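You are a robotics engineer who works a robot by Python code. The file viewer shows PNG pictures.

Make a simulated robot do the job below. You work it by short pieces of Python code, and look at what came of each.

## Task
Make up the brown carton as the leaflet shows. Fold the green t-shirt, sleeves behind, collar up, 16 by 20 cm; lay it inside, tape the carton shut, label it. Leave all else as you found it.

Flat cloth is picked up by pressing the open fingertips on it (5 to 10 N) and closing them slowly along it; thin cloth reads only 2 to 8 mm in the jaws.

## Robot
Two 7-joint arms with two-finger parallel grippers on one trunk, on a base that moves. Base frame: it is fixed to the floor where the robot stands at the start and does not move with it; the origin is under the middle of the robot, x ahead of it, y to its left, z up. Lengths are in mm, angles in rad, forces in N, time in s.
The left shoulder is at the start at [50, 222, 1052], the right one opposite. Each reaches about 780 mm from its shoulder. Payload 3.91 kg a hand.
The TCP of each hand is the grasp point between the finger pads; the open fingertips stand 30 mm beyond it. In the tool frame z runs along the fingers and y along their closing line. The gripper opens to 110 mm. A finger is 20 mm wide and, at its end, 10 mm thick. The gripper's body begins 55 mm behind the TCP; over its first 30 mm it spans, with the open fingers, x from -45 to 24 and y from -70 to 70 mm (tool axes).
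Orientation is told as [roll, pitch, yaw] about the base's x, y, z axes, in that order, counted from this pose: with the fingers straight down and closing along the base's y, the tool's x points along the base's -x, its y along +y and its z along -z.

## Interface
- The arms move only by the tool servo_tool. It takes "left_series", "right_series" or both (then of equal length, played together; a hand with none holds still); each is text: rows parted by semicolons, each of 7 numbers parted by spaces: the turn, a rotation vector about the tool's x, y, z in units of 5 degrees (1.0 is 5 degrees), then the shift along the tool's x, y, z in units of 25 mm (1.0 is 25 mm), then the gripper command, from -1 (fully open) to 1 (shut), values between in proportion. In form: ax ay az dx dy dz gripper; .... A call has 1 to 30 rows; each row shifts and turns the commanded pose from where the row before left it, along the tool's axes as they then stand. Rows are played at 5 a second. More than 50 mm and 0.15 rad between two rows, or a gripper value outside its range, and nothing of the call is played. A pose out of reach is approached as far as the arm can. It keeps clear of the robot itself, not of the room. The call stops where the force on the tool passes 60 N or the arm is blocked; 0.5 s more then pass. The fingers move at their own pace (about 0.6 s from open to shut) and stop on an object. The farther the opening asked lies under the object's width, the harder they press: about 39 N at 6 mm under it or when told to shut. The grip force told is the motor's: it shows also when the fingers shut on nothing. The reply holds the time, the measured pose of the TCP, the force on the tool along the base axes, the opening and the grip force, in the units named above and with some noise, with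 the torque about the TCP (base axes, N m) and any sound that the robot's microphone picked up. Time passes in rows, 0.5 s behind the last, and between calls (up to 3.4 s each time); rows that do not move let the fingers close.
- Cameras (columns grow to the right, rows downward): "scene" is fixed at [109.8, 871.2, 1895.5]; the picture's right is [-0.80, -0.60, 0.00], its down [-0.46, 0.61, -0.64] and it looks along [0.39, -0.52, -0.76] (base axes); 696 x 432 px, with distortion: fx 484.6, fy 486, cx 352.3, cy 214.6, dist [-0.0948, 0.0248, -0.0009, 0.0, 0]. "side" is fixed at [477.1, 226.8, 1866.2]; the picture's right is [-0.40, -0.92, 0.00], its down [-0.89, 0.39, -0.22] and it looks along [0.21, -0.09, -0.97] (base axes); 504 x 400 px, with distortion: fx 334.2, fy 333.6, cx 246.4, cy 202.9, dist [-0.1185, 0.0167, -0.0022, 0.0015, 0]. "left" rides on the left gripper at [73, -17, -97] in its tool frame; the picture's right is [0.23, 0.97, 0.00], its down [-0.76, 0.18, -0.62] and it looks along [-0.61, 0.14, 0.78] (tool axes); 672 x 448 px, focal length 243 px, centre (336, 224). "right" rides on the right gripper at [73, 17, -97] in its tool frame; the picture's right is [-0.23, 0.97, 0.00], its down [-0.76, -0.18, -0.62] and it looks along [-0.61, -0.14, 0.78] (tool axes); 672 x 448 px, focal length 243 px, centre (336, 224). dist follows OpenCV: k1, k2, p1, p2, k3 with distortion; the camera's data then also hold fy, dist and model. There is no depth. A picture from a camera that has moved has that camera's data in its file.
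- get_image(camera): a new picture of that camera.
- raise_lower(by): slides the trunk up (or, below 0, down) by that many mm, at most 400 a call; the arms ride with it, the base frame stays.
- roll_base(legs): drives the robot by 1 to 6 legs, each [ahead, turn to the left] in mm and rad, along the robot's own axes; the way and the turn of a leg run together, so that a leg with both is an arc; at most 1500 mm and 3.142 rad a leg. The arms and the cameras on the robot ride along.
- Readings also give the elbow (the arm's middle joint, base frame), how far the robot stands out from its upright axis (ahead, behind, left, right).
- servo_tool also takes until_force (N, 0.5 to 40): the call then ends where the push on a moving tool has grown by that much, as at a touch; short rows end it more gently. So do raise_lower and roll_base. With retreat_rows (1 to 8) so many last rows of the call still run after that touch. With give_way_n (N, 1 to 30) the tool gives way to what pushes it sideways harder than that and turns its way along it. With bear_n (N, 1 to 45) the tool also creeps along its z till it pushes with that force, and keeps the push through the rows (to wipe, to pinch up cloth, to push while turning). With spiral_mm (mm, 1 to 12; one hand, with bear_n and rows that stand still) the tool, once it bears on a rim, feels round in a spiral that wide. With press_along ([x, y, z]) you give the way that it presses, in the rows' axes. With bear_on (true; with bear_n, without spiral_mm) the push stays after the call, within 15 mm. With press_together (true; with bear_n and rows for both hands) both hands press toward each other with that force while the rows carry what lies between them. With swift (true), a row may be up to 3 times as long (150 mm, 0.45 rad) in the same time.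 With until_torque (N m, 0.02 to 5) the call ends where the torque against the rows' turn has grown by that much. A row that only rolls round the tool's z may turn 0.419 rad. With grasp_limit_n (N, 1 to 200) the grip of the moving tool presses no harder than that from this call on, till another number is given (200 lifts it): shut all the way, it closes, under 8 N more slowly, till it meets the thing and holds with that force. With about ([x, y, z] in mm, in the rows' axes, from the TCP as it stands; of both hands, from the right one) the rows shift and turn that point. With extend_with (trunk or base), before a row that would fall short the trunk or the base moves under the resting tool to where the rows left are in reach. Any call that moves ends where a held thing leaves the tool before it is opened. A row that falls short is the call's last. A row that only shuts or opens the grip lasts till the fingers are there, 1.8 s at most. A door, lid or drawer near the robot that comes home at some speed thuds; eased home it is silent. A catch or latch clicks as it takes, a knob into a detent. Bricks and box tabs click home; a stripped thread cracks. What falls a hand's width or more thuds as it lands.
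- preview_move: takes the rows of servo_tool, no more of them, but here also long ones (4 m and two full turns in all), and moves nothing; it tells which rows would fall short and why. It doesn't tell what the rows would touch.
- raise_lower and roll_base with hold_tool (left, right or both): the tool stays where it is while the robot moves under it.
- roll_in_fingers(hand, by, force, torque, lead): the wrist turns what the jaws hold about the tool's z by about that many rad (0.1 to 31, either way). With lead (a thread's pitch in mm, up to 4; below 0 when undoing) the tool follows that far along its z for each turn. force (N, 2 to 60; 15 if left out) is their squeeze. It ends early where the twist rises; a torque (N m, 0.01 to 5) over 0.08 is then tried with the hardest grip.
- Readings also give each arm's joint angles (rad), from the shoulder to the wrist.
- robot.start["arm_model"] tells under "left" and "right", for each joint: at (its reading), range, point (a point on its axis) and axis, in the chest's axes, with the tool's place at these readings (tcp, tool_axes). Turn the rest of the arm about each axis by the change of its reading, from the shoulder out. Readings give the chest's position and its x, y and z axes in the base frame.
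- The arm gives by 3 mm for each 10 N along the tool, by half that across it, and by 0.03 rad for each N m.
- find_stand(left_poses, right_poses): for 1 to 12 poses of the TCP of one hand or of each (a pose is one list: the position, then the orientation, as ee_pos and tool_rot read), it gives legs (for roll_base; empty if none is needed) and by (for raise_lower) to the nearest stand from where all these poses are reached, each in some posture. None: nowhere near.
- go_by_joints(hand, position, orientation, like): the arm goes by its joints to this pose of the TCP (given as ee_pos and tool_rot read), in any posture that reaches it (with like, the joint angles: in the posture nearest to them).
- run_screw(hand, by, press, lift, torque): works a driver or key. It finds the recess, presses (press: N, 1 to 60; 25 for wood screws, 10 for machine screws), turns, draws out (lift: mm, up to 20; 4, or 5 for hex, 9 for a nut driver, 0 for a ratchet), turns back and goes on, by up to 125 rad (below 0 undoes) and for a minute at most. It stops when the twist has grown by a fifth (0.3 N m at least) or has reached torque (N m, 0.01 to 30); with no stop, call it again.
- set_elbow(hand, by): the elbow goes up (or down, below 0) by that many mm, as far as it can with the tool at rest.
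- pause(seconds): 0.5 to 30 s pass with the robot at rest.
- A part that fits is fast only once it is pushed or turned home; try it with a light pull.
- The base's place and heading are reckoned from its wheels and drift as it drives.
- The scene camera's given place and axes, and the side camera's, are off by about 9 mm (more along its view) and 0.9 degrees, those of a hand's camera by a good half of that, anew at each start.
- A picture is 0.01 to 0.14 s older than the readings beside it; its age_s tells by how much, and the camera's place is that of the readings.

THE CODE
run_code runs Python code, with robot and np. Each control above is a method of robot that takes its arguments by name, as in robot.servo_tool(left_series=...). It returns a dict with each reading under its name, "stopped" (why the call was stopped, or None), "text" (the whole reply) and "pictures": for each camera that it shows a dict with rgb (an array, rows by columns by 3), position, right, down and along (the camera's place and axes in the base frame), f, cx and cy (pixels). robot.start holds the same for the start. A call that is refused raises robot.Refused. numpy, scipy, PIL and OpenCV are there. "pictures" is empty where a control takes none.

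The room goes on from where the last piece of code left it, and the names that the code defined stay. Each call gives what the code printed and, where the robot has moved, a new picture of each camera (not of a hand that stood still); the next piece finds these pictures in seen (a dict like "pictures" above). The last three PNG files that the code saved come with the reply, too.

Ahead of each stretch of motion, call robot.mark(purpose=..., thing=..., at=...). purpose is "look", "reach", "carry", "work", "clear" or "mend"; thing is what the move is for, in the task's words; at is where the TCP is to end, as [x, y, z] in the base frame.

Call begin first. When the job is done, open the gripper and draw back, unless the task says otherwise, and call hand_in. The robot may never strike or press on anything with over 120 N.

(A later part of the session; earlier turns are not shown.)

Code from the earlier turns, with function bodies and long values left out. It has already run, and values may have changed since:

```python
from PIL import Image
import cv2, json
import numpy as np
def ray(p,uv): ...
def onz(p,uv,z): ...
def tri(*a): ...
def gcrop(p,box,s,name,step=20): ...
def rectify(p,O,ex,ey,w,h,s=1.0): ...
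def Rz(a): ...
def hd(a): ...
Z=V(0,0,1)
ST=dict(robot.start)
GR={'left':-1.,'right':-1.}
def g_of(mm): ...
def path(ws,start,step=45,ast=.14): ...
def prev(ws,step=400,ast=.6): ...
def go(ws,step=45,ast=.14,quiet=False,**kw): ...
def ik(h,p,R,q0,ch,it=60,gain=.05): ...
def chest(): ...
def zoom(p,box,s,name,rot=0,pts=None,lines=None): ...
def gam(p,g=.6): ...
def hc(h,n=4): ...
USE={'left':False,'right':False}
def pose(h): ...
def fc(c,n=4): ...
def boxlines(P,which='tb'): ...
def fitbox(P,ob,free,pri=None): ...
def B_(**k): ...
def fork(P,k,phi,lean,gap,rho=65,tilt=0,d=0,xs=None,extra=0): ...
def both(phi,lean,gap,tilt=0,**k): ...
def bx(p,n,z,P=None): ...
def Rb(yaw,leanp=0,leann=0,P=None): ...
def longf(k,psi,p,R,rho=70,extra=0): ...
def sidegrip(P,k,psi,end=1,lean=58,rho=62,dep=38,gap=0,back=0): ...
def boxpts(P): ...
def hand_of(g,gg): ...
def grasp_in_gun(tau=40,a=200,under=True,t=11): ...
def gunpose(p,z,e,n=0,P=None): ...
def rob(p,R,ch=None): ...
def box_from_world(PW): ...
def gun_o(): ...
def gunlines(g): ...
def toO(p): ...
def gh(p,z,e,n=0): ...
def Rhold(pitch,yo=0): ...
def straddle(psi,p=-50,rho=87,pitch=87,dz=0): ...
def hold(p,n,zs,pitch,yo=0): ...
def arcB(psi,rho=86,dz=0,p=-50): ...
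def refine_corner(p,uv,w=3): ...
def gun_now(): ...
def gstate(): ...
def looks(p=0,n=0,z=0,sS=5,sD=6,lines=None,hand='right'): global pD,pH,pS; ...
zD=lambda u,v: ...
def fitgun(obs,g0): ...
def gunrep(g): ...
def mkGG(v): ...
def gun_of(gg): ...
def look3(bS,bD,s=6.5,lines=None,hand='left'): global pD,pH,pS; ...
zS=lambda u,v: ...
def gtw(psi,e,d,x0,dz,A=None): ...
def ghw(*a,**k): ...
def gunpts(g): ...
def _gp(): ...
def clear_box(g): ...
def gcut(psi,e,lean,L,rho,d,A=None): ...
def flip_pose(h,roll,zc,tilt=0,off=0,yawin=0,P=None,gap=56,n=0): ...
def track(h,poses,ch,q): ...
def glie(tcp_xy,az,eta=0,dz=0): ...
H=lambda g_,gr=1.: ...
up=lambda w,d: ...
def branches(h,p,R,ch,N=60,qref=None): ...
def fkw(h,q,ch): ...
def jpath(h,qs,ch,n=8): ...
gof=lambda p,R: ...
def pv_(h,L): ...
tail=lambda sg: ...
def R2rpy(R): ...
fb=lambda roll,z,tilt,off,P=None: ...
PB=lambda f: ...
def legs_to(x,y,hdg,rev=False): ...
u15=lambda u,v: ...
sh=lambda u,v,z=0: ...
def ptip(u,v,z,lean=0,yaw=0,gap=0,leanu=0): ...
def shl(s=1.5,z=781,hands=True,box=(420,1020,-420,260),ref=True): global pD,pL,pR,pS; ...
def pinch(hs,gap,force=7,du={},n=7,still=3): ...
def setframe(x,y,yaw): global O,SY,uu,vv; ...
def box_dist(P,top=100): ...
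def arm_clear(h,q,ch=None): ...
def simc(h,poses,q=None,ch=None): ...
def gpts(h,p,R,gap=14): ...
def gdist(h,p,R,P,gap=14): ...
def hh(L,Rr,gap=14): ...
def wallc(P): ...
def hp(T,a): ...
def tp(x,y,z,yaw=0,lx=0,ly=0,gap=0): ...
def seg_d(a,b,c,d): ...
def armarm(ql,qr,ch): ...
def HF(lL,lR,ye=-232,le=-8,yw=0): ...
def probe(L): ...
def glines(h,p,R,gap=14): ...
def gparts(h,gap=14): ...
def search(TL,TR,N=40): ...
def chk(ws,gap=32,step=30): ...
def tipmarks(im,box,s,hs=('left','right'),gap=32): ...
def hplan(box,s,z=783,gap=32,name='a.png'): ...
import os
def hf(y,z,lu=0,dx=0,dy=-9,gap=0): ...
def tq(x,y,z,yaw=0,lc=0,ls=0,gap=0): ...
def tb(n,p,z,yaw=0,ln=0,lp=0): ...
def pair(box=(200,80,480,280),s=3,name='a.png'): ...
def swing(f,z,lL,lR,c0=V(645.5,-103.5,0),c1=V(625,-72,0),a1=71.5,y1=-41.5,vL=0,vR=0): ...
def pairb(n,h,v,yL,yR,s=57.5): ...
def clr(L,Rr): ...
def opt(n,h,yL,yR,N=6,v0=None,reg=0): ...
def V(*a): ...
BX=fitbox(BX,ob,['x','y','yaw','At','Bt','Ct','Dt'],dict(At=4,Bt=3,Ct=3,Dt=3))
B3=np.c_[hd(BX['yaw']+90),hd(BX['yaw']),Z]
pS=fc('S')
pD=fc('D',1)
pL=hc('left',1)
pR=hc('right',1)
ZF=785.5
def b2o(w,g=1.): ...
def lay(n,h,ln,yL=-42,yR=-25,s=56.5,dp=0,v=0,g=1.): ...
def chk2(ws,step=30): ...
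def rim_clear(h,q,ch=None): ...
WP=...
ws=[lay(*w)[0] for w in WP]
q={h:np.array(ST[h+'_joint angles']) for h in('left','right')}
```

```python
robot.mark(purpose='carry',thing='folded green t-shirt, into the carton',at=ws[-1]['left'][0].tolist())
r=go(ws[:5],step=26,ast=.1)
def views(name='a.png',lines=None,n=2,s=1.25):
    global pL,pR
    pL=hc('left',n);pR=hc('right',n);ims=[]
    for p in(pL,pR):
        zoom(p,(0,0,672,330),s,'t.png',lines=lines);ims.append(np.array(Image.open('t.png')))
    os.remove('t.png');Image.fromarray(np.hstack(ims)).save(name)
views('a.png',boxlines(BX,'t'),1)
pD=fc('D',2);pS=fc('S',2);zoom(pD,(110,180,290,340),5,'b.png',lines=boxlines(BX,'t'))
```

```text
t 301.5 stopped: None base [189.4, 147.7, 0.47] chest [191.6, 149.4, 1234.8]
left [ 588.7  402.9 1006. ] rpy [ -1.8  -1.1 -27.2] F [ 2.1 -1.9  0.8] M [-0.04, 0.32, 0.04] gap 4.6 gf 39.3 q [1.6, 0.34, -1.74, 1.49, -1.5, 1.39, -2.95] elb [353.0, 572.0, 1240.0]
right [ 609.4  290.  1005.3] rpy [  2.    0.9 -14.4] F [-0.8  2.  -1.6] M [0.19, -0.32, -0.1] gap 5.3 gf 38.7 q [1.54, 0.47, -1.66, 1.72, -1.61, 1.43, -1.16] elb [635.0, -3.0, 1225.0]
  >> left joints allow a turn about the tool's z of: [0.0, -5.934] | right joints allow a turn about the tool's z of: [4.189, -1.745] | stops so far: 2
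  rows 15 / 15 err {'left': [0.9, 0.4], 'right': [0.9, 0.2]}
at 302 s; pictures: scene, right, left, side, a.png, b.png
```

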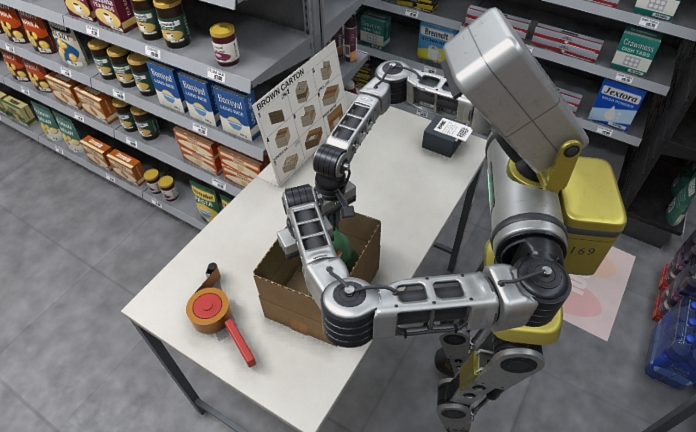

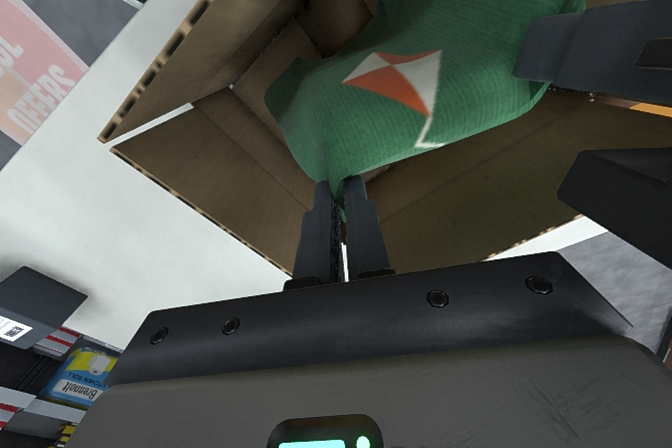

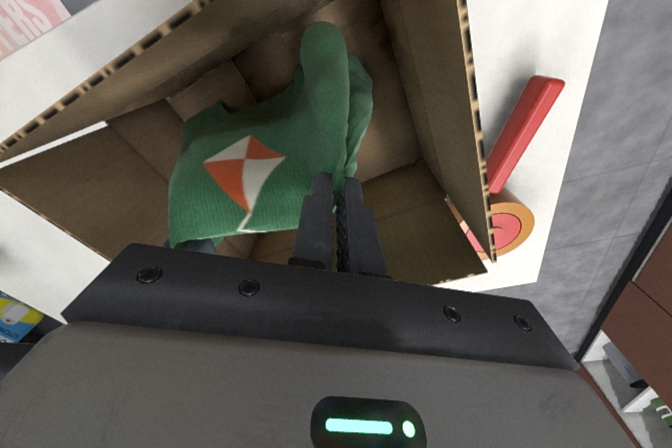

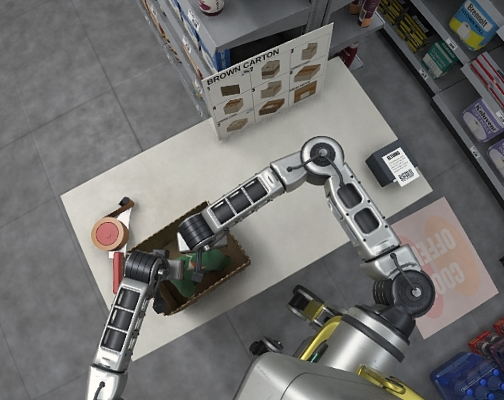

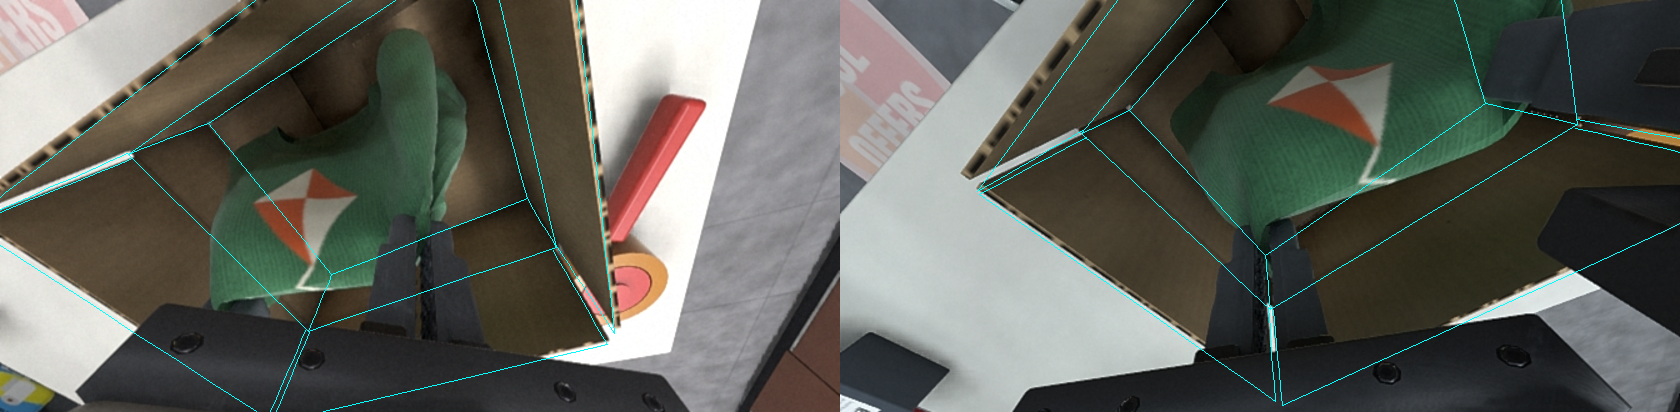

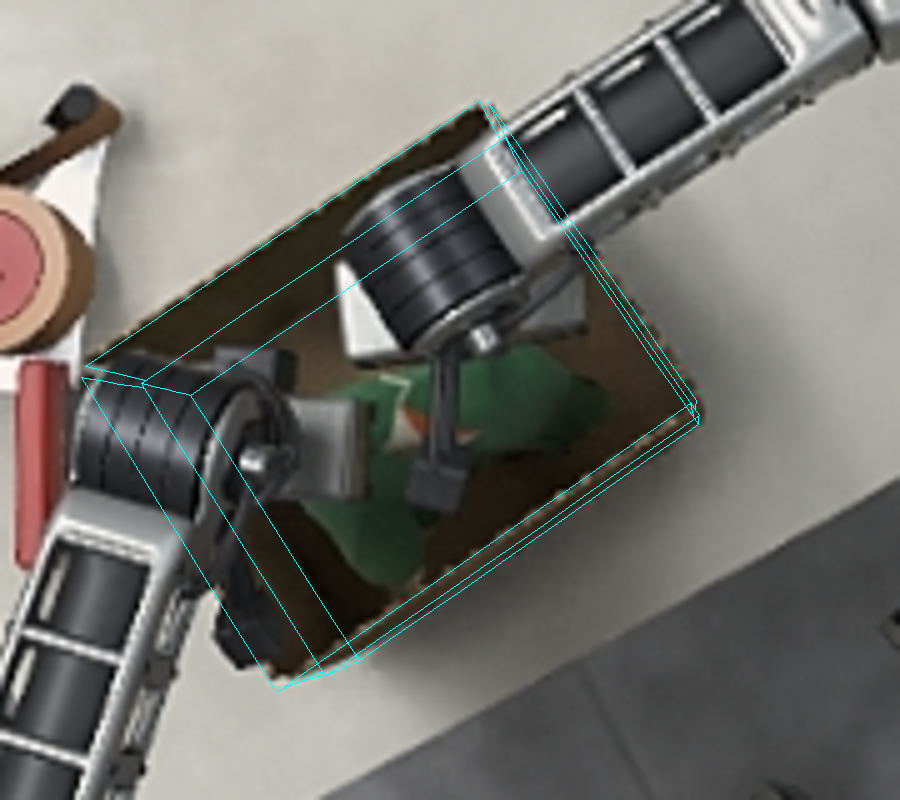

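```python
ob=[(pR,'Ct1',(112,150)),(pR,'Dt0',(101,139)),(pR,'CDu',(191,105)),(pL,'Bt0',(486,271)),(pL,'At1',(494,261)),(pL,'CDu',(106,124)),(pL,'ABu',(445,197)),(pL,'ABl',(423,158)),(pR,'CDl',(232,87))]
BX=fitbox(BX,ob,['x','y','yaw','At','Bt','Ct','Dt'],dict(At=4,Bt=3,Ct=3,Dt=3,x=5,y=5,yaw=1))
B3=np.c_[hd(BX['yaw']+90),hd(BX['yaw']),Z]
WP2=[(-36,165,0,-37,-25,56,0,2),(-20,138,0,-37,-25,56,0,1.5),(10,108,0,-35,-25,56,0,1),(36,72,7,-35,-25,56,0,.5)]
USE['left']=USE['right']=False
r=go([lay(*w)[0] for w in WP2],step=16,ast=.06)
views('a.png',None,1)
pD=fc('D',2);pS=fc('S',2);zoom(pD,(110,180,290,340),5,'b.png',lines=boxlines(BX,'t'))
```

```text
{'x': 602.9, 'y': 349.2, 'z': 783.5, 'yaw': 10.4, 'th': 90.0, 'At': -2.0, 'Ct': 0.4, 'Bt': 2.3, 'Dt': -0.6, 'rx': 0.0, 'ry': 0.0, 'FL': 99.5, 'H': 100.0, 'L': 261.0, 'W': 203.0}
res [ 0.8  0.6 -0.8  3.9  2.3 -1.   0.4  0.1  0.3  4.6 -3.4 -2.7  0.6 -0.2 -1.2 -0.5 -0.6 -1.3]
t 304.9 stopped: None base [189.4, 147.7, 0.47] chest [191.6, 149.3, 1234.8]
left [625.  410.8 887.5] rpy [  3.6  -6.3 -24.9] F [-0.6 -3.1  1.8] M [-0.04, 0.08, 0.11] gap 4.6 gf 38.8 q [1.39, 0.23, -1.85, 1.27, -1.74, 1.12, -2.93] elb [368.0, 546.0, 1177.0]
right [644.5 299.6 886.5] rpy [  3.3  -6.4 -14.8] F [ 0.1  1.3 -2. ] M [0.23, -0.14, 0.01] gap 5.3 gf 38.8 q [1.36, 0.37, -1.81, 1.5, -1.89, 1.23, -1.18] elb [625.0, 22.0, 1170.0]
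  >> left joints allow a turn about the tool's z of: [0.0, -6.283] | right joints allow a turn about the tool's z of: [4.712, -1.745] | stops so far: 2
  rows 11 / 11 err {'left': [0.6, 0.3], 'right': [0.9, 0.3]}
at 305 s; pictures: scene, right, left, side, a.png, b.png
```

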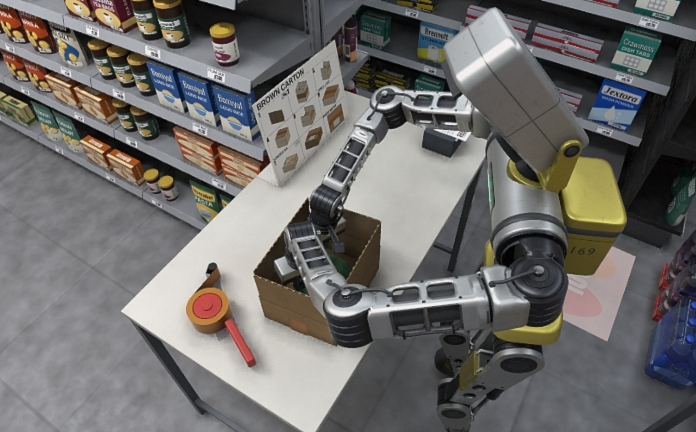

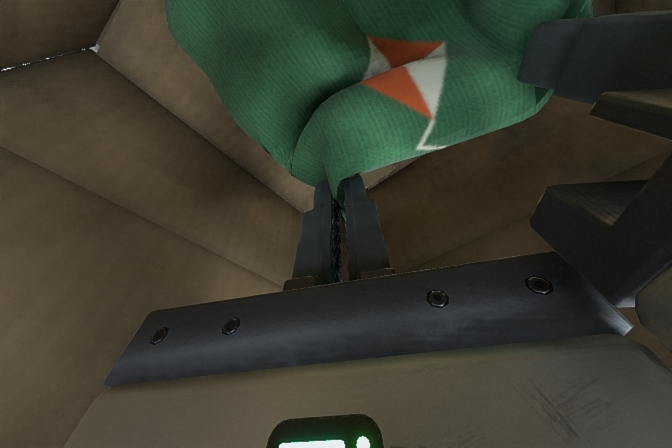

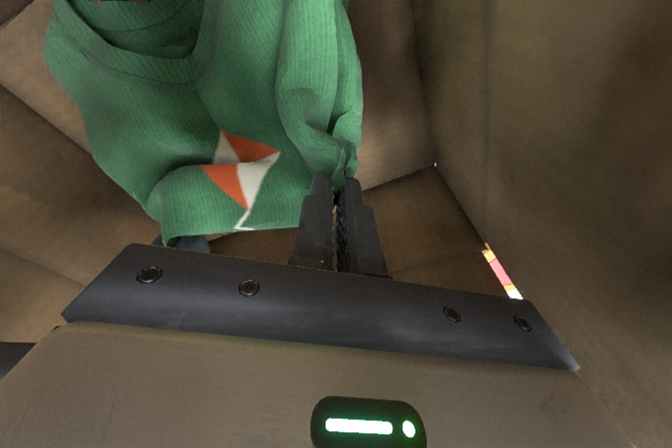

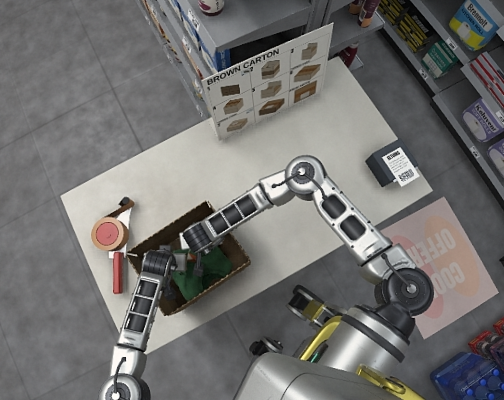

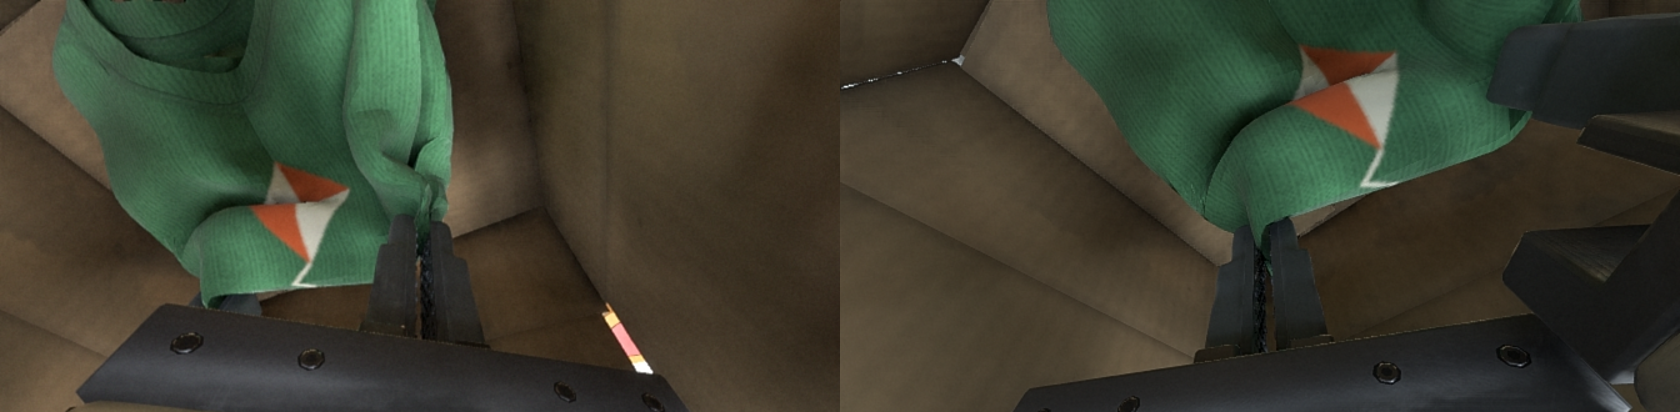

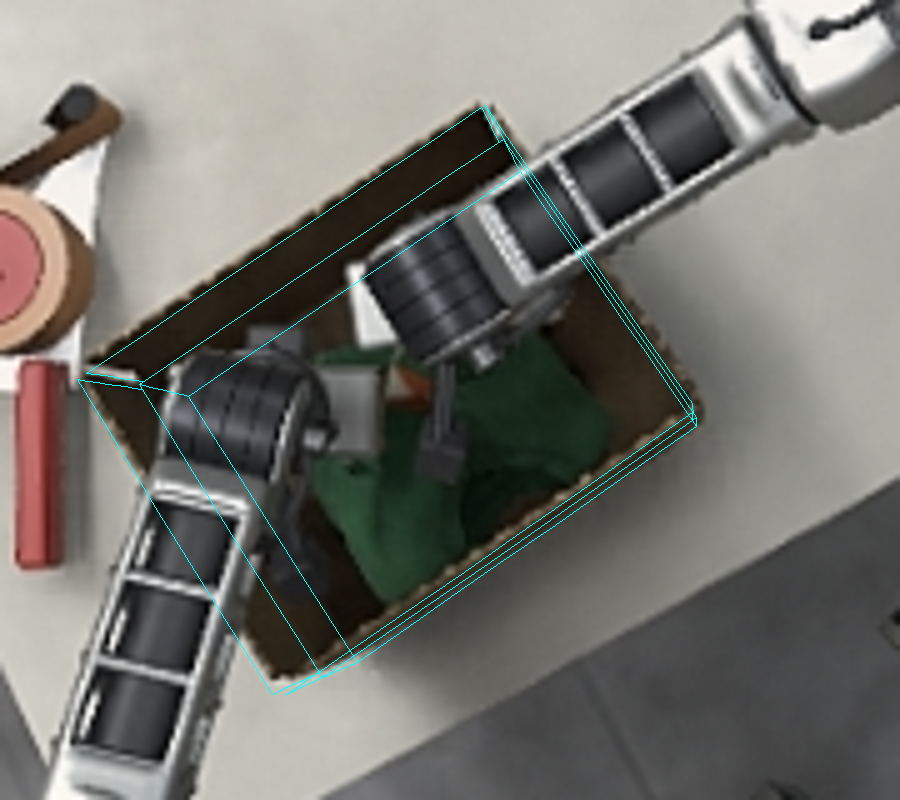

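```python
WP3=[(56,50,15,-36,-25,56,0,0),(68,34,21,-39,-25,56,0,0),(74,22,24,-41,-26,56,0,0)]
print([np.round(lay(*w)[1]).tolist() for w in WP3])
ws=[lay(*w)[0] for w in WP3]
q={h:np.array(ST[h+'_joint angles']) for h in('left','right')}
for w in ws:
    for h in q: q[h],e,ea,_=ik(h,*w[h][:2],q[h],chest(),40,0.)
    print(rim_clear('left',q['left']),rim_clear('right',q['right']),q['left'][6].round(2),end=' | ')
r=go(ws,step=14,ast=.06)
views('a.png',None,2)
pD=fc('D',4);pS=fc('S',2);zoom(gam(pD),(110,180,290,340),5,'b.png',lines=boxlines(BX,'t'))
```

```text
[[10.0, 15.0, 14.0], [12.0, 14.0, 14.0], [13.0, 11.0, 12.0]]
53 45 -2.85 | 36 26 -2.8 | 24 14 -2.77 | t 306.8 stopped: None base [189.4, 147.7, 0.47] chest [191.4, 149.3, 1234.8]
left [653.2 415.9 835.4] rpy [ 16.4 -17.9 -33.4] F [ 1.  -1.2  2.7] M [-0.55, 0.48, 0.11] gap 4.6 gf 39.4 q [1.3, 0.21, -1.96, 1.25, -2.13, 0.83, -2.78] elb [364.0, 539.0, 1148.0]
right [673.8 305.4 836. ] rpy [ 10.7 -21.1 -17.6] F [1.2 2.7 0.5] M [-0.15, 0.0, -0.05] gap 5.3 gf 38.7 q [1.28, 0.3, -1.93, 1.43, -2.27, 1.13, -0.96] elb [615.0, 37.0, 1145.0]
  >> left joints allow a turn about the tool's z of: [0.349, -6.283] | right joints allow a turn about the tool's z of: [4.363, -2.269] | stops so far: 2
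  rows 7 / 7 err {'left': [0.8, 0.2], 'right': [1.1, 0.5]}
at 307 s; pictures: scene, right, left, side, a.png, b.png
```

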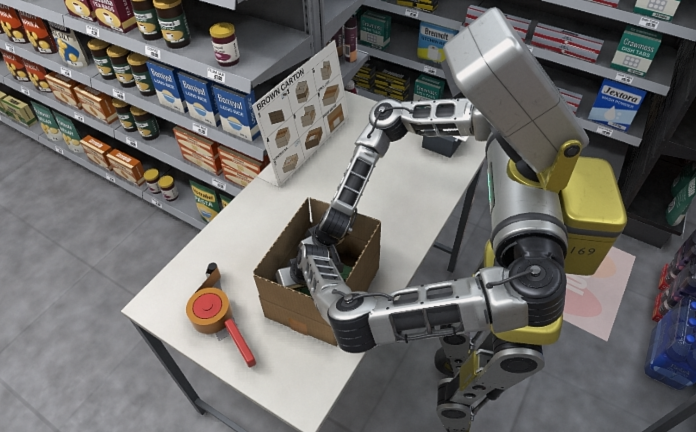

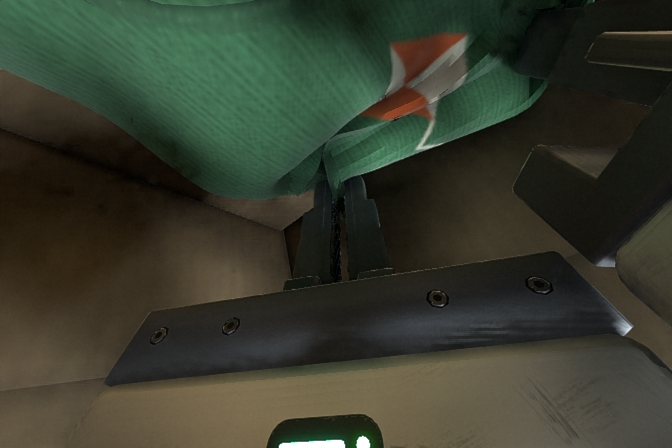

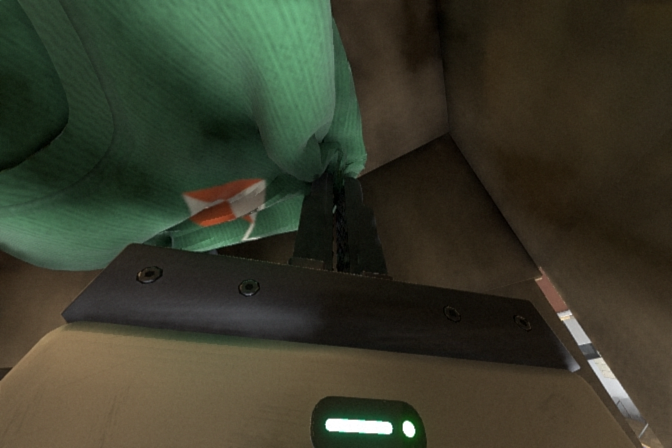

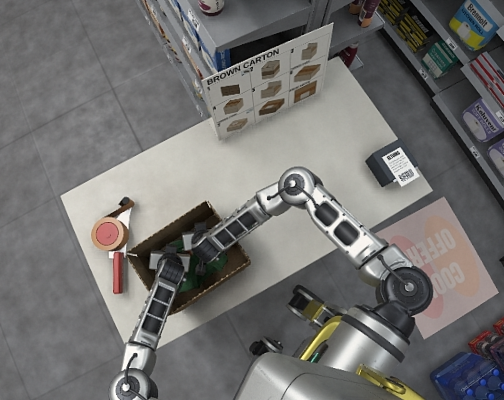

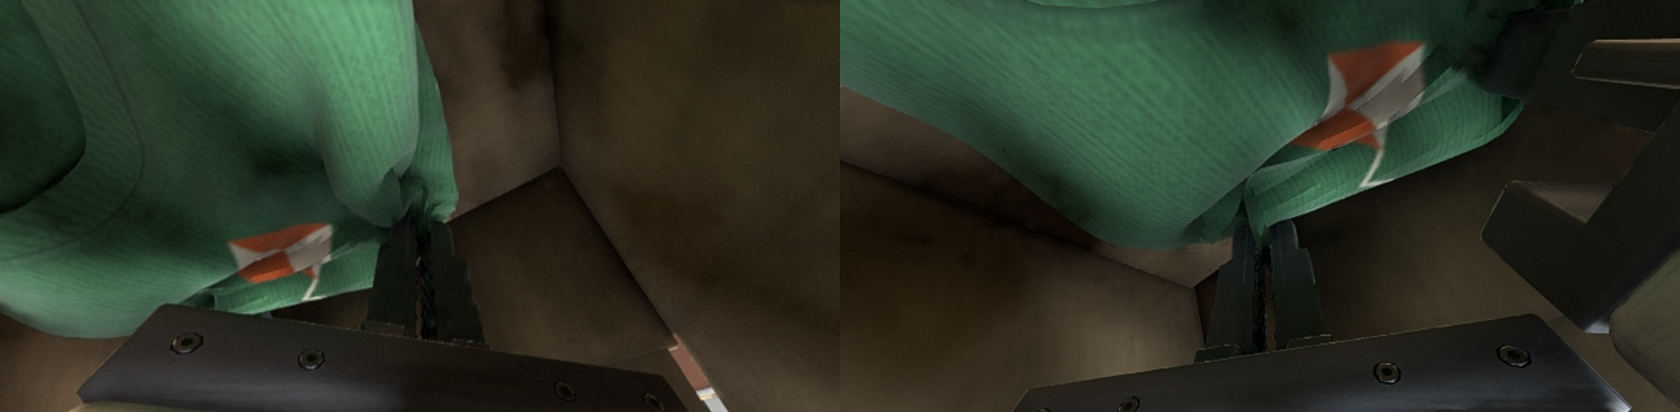

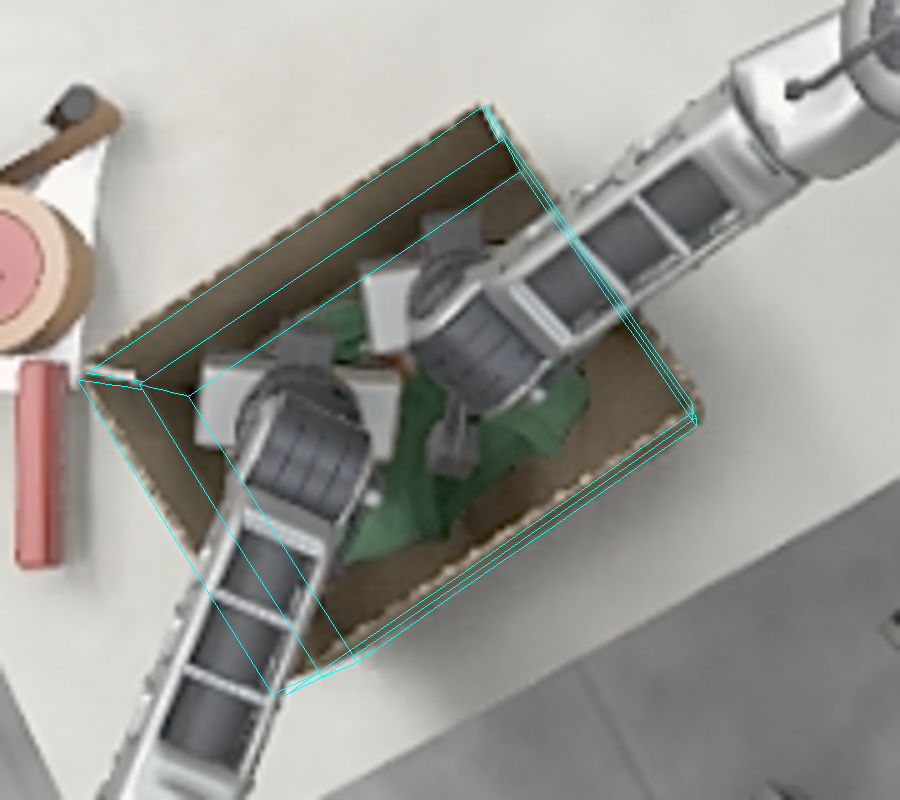

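```python
g1=g_of(24)
WP4=[(53,22,19,-38,-25,56,0,0,1.),(53,22,19,-38,-25,56,0,0,g_of(14)),(53,24,19,-38,-25,56,0,0,g1),(46,62,13,-35,-25,56,0,1,g1),(36,110,4,-32,-25,58,0,2,g1),(25,165,0,-25,-20,62,0,2,g1)]
print([np.round(lay(*w)[1]).tolist() for w in WP4])
ws=[lay(*w)[0] for w in WP4]
USE['left']=USE['right']=True
r=go([ws[0]],step=8,quiet=True)
robot.mark(purpose='clear',thing='folded green t-shirt',at=ws[-1]['left'][0].tolist())
r=go([dict(ws[1],n=1),dict(ws[2],n=2),dict(ws[2],n=1)]+ws[3:],step=22,ast=.08)
USE['left']=USE['right']=False
views('a.png',None,2)
pD=fc('D',4);pS=fc('S',2);zoom(gam(pD),(110,180,290,340),5,'b.png',lines=boxlines(BX,'t'))
def bplan(ps,z,name,s=3,ext=(135,108)):
    ims=[]
    for p in ps:
        im=rectify(gam(p,.7),bx(ext[0],ext[1],z),-B3[:,0],-B3[:,1],2*ext[0],2*ext[1],s).copy()
        for a in range(-120,121,20):
            cv2.putText(im,str(a),(int((ext[0]-a)*s)-10,10),0,.35,(255,255,0),1)
            for b in range(-100,101,20):
                cv2.drawMarker(im,(int((ext[0]-a)*s),int((ext[1]-b)*s)),(0,0,255),0,4)
                if a==0: cv2.putText(im,str(b),(1,int((ext[1]-b)*s)+4),0,.35,(255,255,0),1)
        ims.append(im)
    Image.fromarray(np.hstack(ims)).save(name)
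bplan([pL,pR],-78,'c.png')
```

```text
[[11.0, 14.0, 14.0], [11.0, 14.0, 14.0], [11.0, 14.0, 14.0], [11.0, 13.0, 12.0], [12.0, 10.0, 9.0], [12.0, 43.0, 44.0]]
t 326.0 stopped: None base [189.4, 147.7, 0.47] chest [191.6, 149.3, 1235.2]
left [615.7 415.4 979.7] rpy [ -1.5  -0.8 -14.8] F [0.7 0.2 0.9] M [-0.27, 0.27, 0.0] gap 23.9 gf 0.0 q [1.54, 0.27, -1.75, 1.32, -1.53, 1.36, -2.83] elb [366.0, 558.0, 1223.0]
right [639.7 291.2 980.9] rpy [ 2.   0.7 -9.8] F [-0.4 -0.6 -1.1] M [0.22, -0.1, -0.26] gap 24.3 gf 0.1 q [1.51, 0.46, -1.7, 1.59, -1.62, 1.38, -1.35] elb [634.0, -1.0, 1216.0]
  >> left joints allow a turn about the tool's z of: [0.175, -5.76] | right joints allow a turn about the tool's z of: [4.363, -1.571] | stops so far: 2
  rows 12 / 12 err {'left': [1.0, 0.4], 'right': [1.0, 0.2]}
at 326 s; pictures: scene, right, left, side, a.png, b.png, c.png
```

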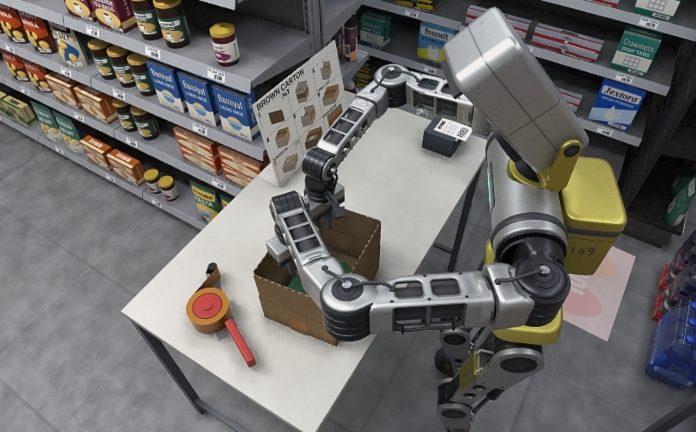

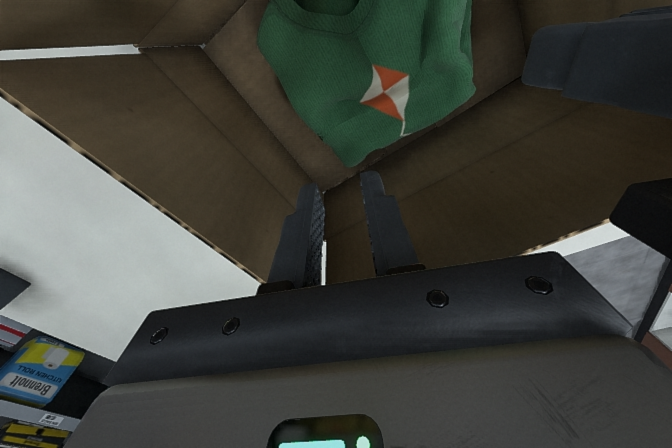

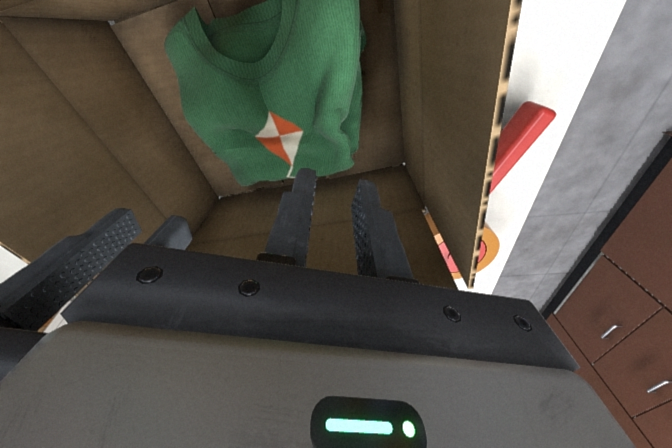

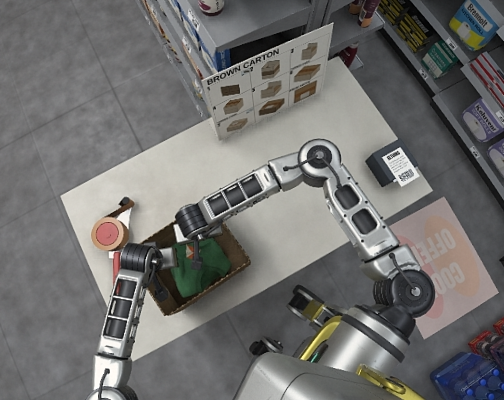

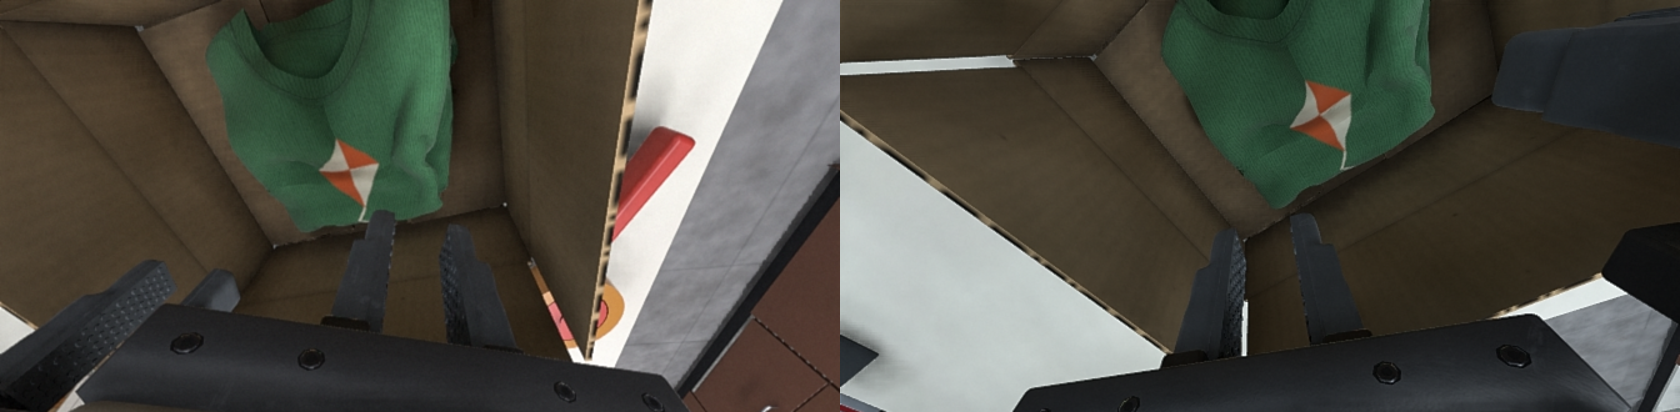

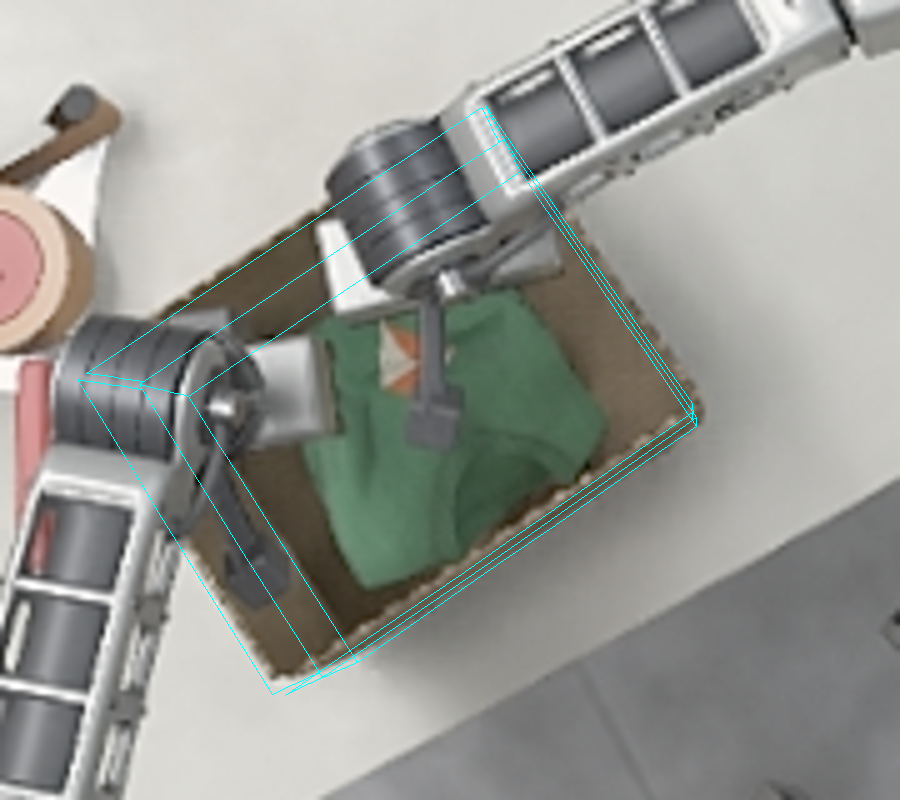

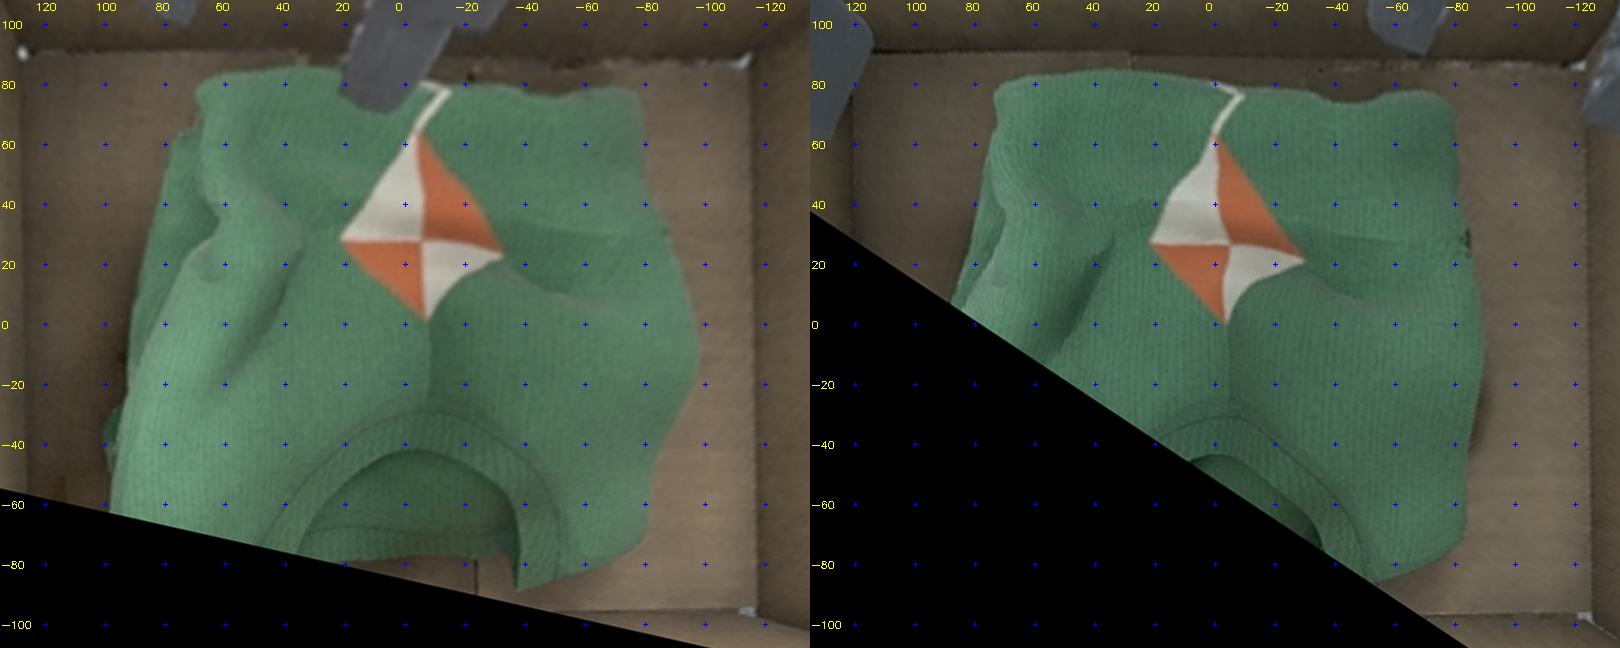

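```python
pL=hc('left',6);pR=hc('right',6);pD=fc('D',10);pS=fc('S',10)
gcrop(gam(pL,.6),(150,0,390,200),5,'a.png',20);gcrop(gam(pR,.6),(240,0,500,180),5,'b.png',20);gcrop(gam(pD,.6),(155,225,250,310),11,'c.png',10)
```

```text
at 326 s; pictures: a.png, b.png, c.png
```

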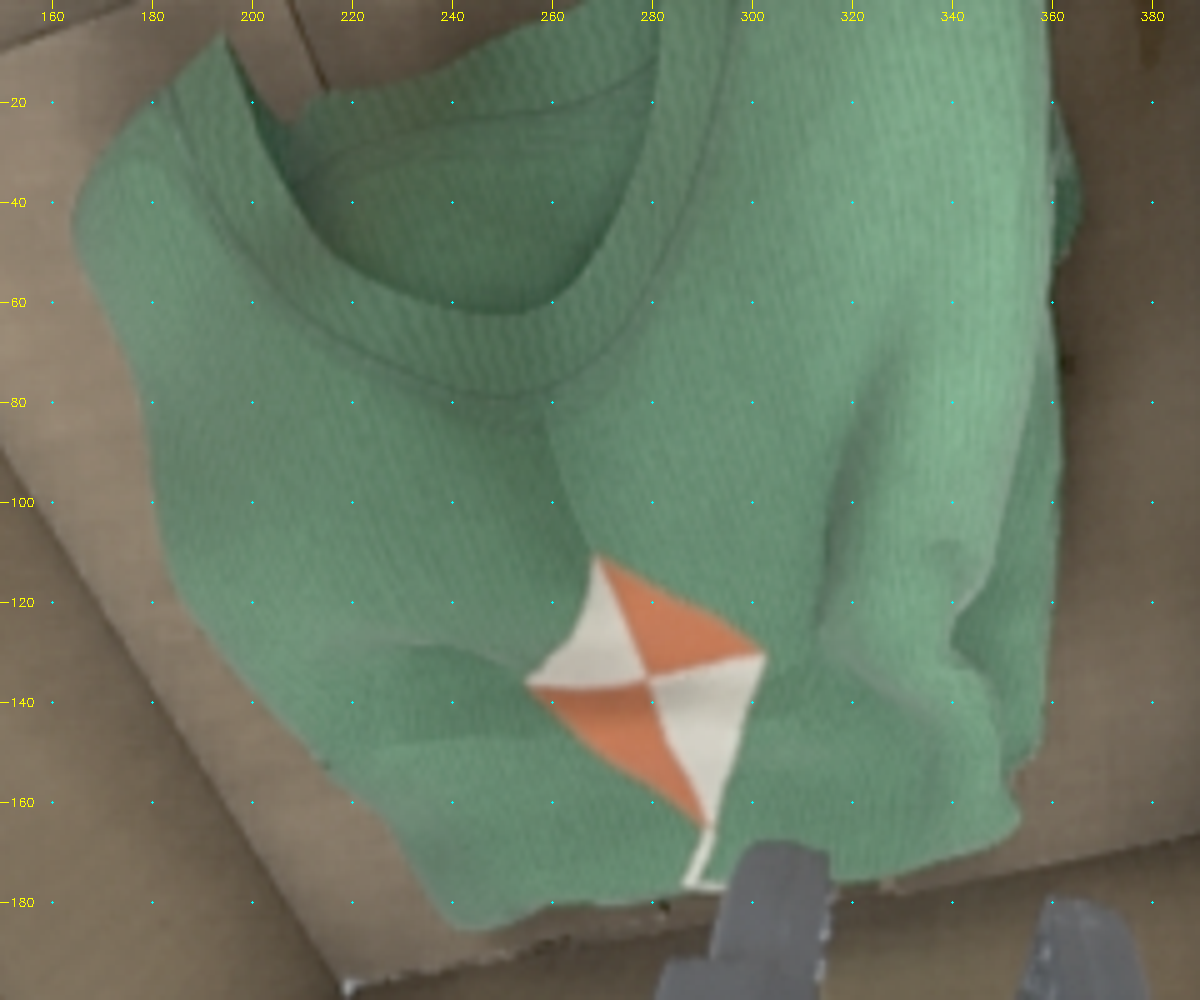

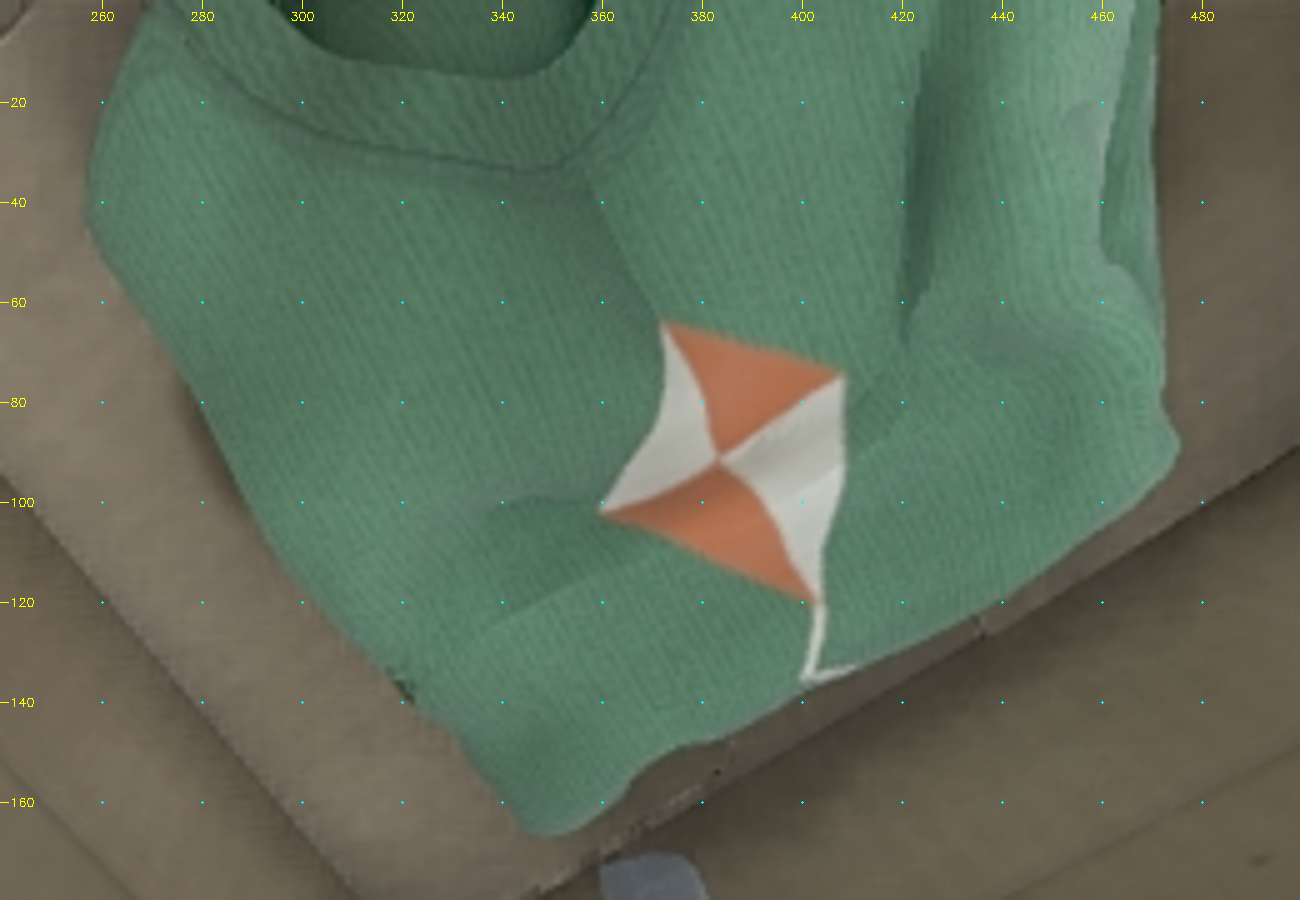

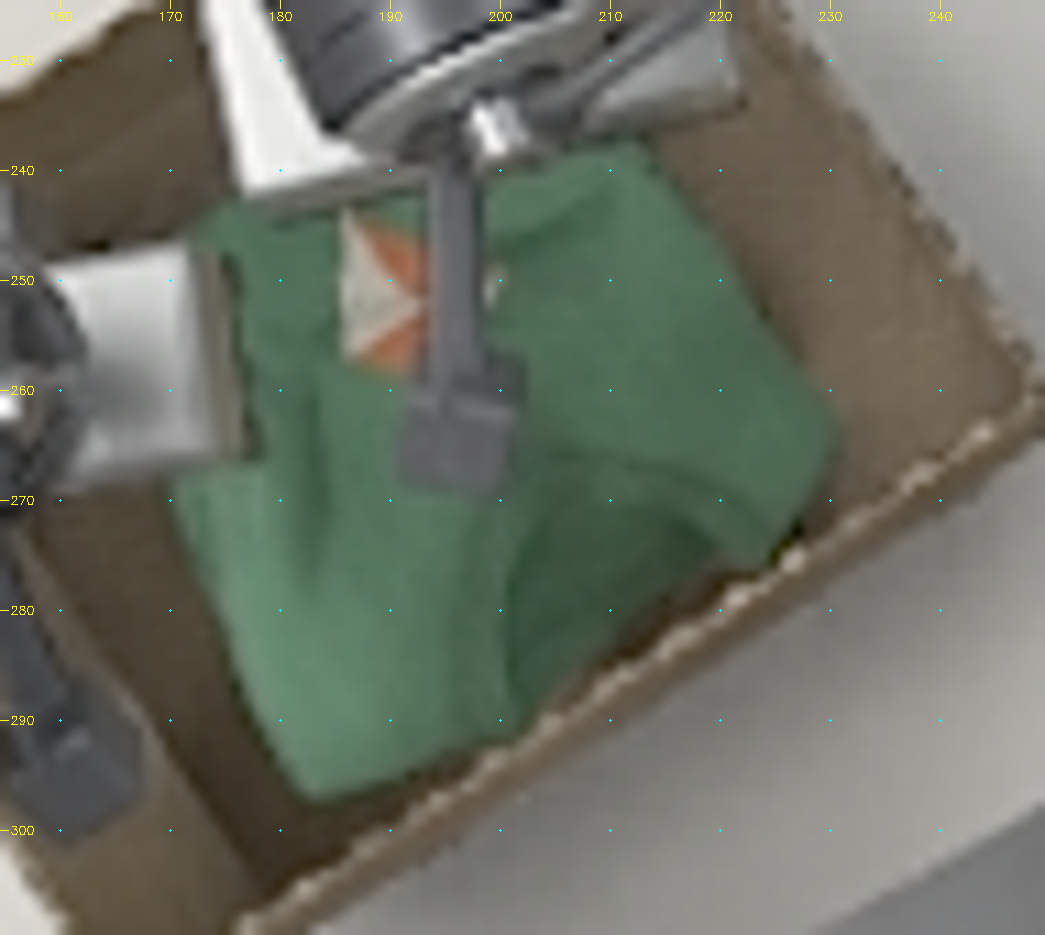

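```python
def T3(nm,*a):
    X,e=tri(*a);print(nm,((X-bx(0,0,-98))@B3).round(),e)
T3('kite top',(pL,(269,110.5)),(pR,(372,63.5)));T3('kite c',(pL,(279.3,135.5)),(pR,(383.3,91.5)));T3('kite L',(pL,(302.7,130.5)),(pR,(408.7,74.5)));T3('kite R',(pL,(254.5,136)),(pR,(359,102)));T3('kite tip',(pL,(291.5,165)),(pR,(403,120)))
T3('string',(pL,(286.5,177)),(pR,(400,135.5)));T3('fold L',(pL,(353,164)),(pR,(475.5,89)));T3('fold R',(pL,(241,184.5)),(pR,(347,165.5)));T3('dark',(pL,(215,153)),(pR,(321,138)))
T3('collar R',(pL,(194.3,6)),(pD,(224,276.5)));T3('shoulder R',(pL,(164,44)),(pR,(257,42)),(pD,(231.5,264)));T3('neck',(pL,(250,62.5)),(pR,(345,15)),(pD,(206,271)))
T3('corner BC',(pL,(219,197)),(pR,(325,191)))
T3('kite L D',(pL,(302.7,130.5)),(pD,(185.5,257)))
for z in(-90,-70,-50):
    print(z,[((onz(pD,uv,883.5+z)-bx(0,0,0))@B3)[:2].round().tolist() for uv in((183,297.5),(170,269),(177,288),(201,291.5),(224,276.5),(231.5,264),(221,247),(213,237.5))])
```

```text
kite top [-4. -1. 28.] [0.7, 0.7]
kite c [-5. 27. 21.] [0.7, 0.7]
kite L [22. 28. 21.] [0.5, 0.5]
kite R [-30.  21.  26.] [0.6, 0.6]
kite tip [-1. 60. 29.] [0.5, 0.5]
string [-10.  72.  33.] [0.7, 0.7]
fold L [69. 73. 32.] [0.5, 0.5]
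fold R [-78.  76.  16.] [1.7, 1.7]
dark [-82.  28.  27.] [1.0, 1.0]
collar R [-44. -90.   5.] [2.0, 2.0]
shoulder R [-85. -72.  10.] [1.2, 2.1, 3.2]
neck [ -7. -43.  22.] [0.8, 1.7, 1.4]
corner BC [-124.   94.    5.] [0.8, 0.8]
kite L D [21. 31. 15.] [1.1, 1.1]
-90 [[98.0, -69.0], [84.0, 29.0], [98.0, -34.0], [41.0, -85.0], [-45.0, -88.0], [-86.0, -69.0], [-89.0, -5.0], [-85.0, 35.0]]
-70 [[95.0, -70.0], [81.0, 26.0], [94.0, -36.0], [39.0, -87.0], [-46.0, -89.0], [-87.0, -70.0], [-90.0, -8.0], [-86.0, 32.0]]
-50 [[91.0, -72.0], [77.0, 23.0], [91.0, -38.0], [36.0, -88.0], [-47.0, -90.0], [-87.0, -72.0], [-90.0, -10.0], [-86.0, 28.0]]
at 326 s; pictures: none, as the robot has not moved
```

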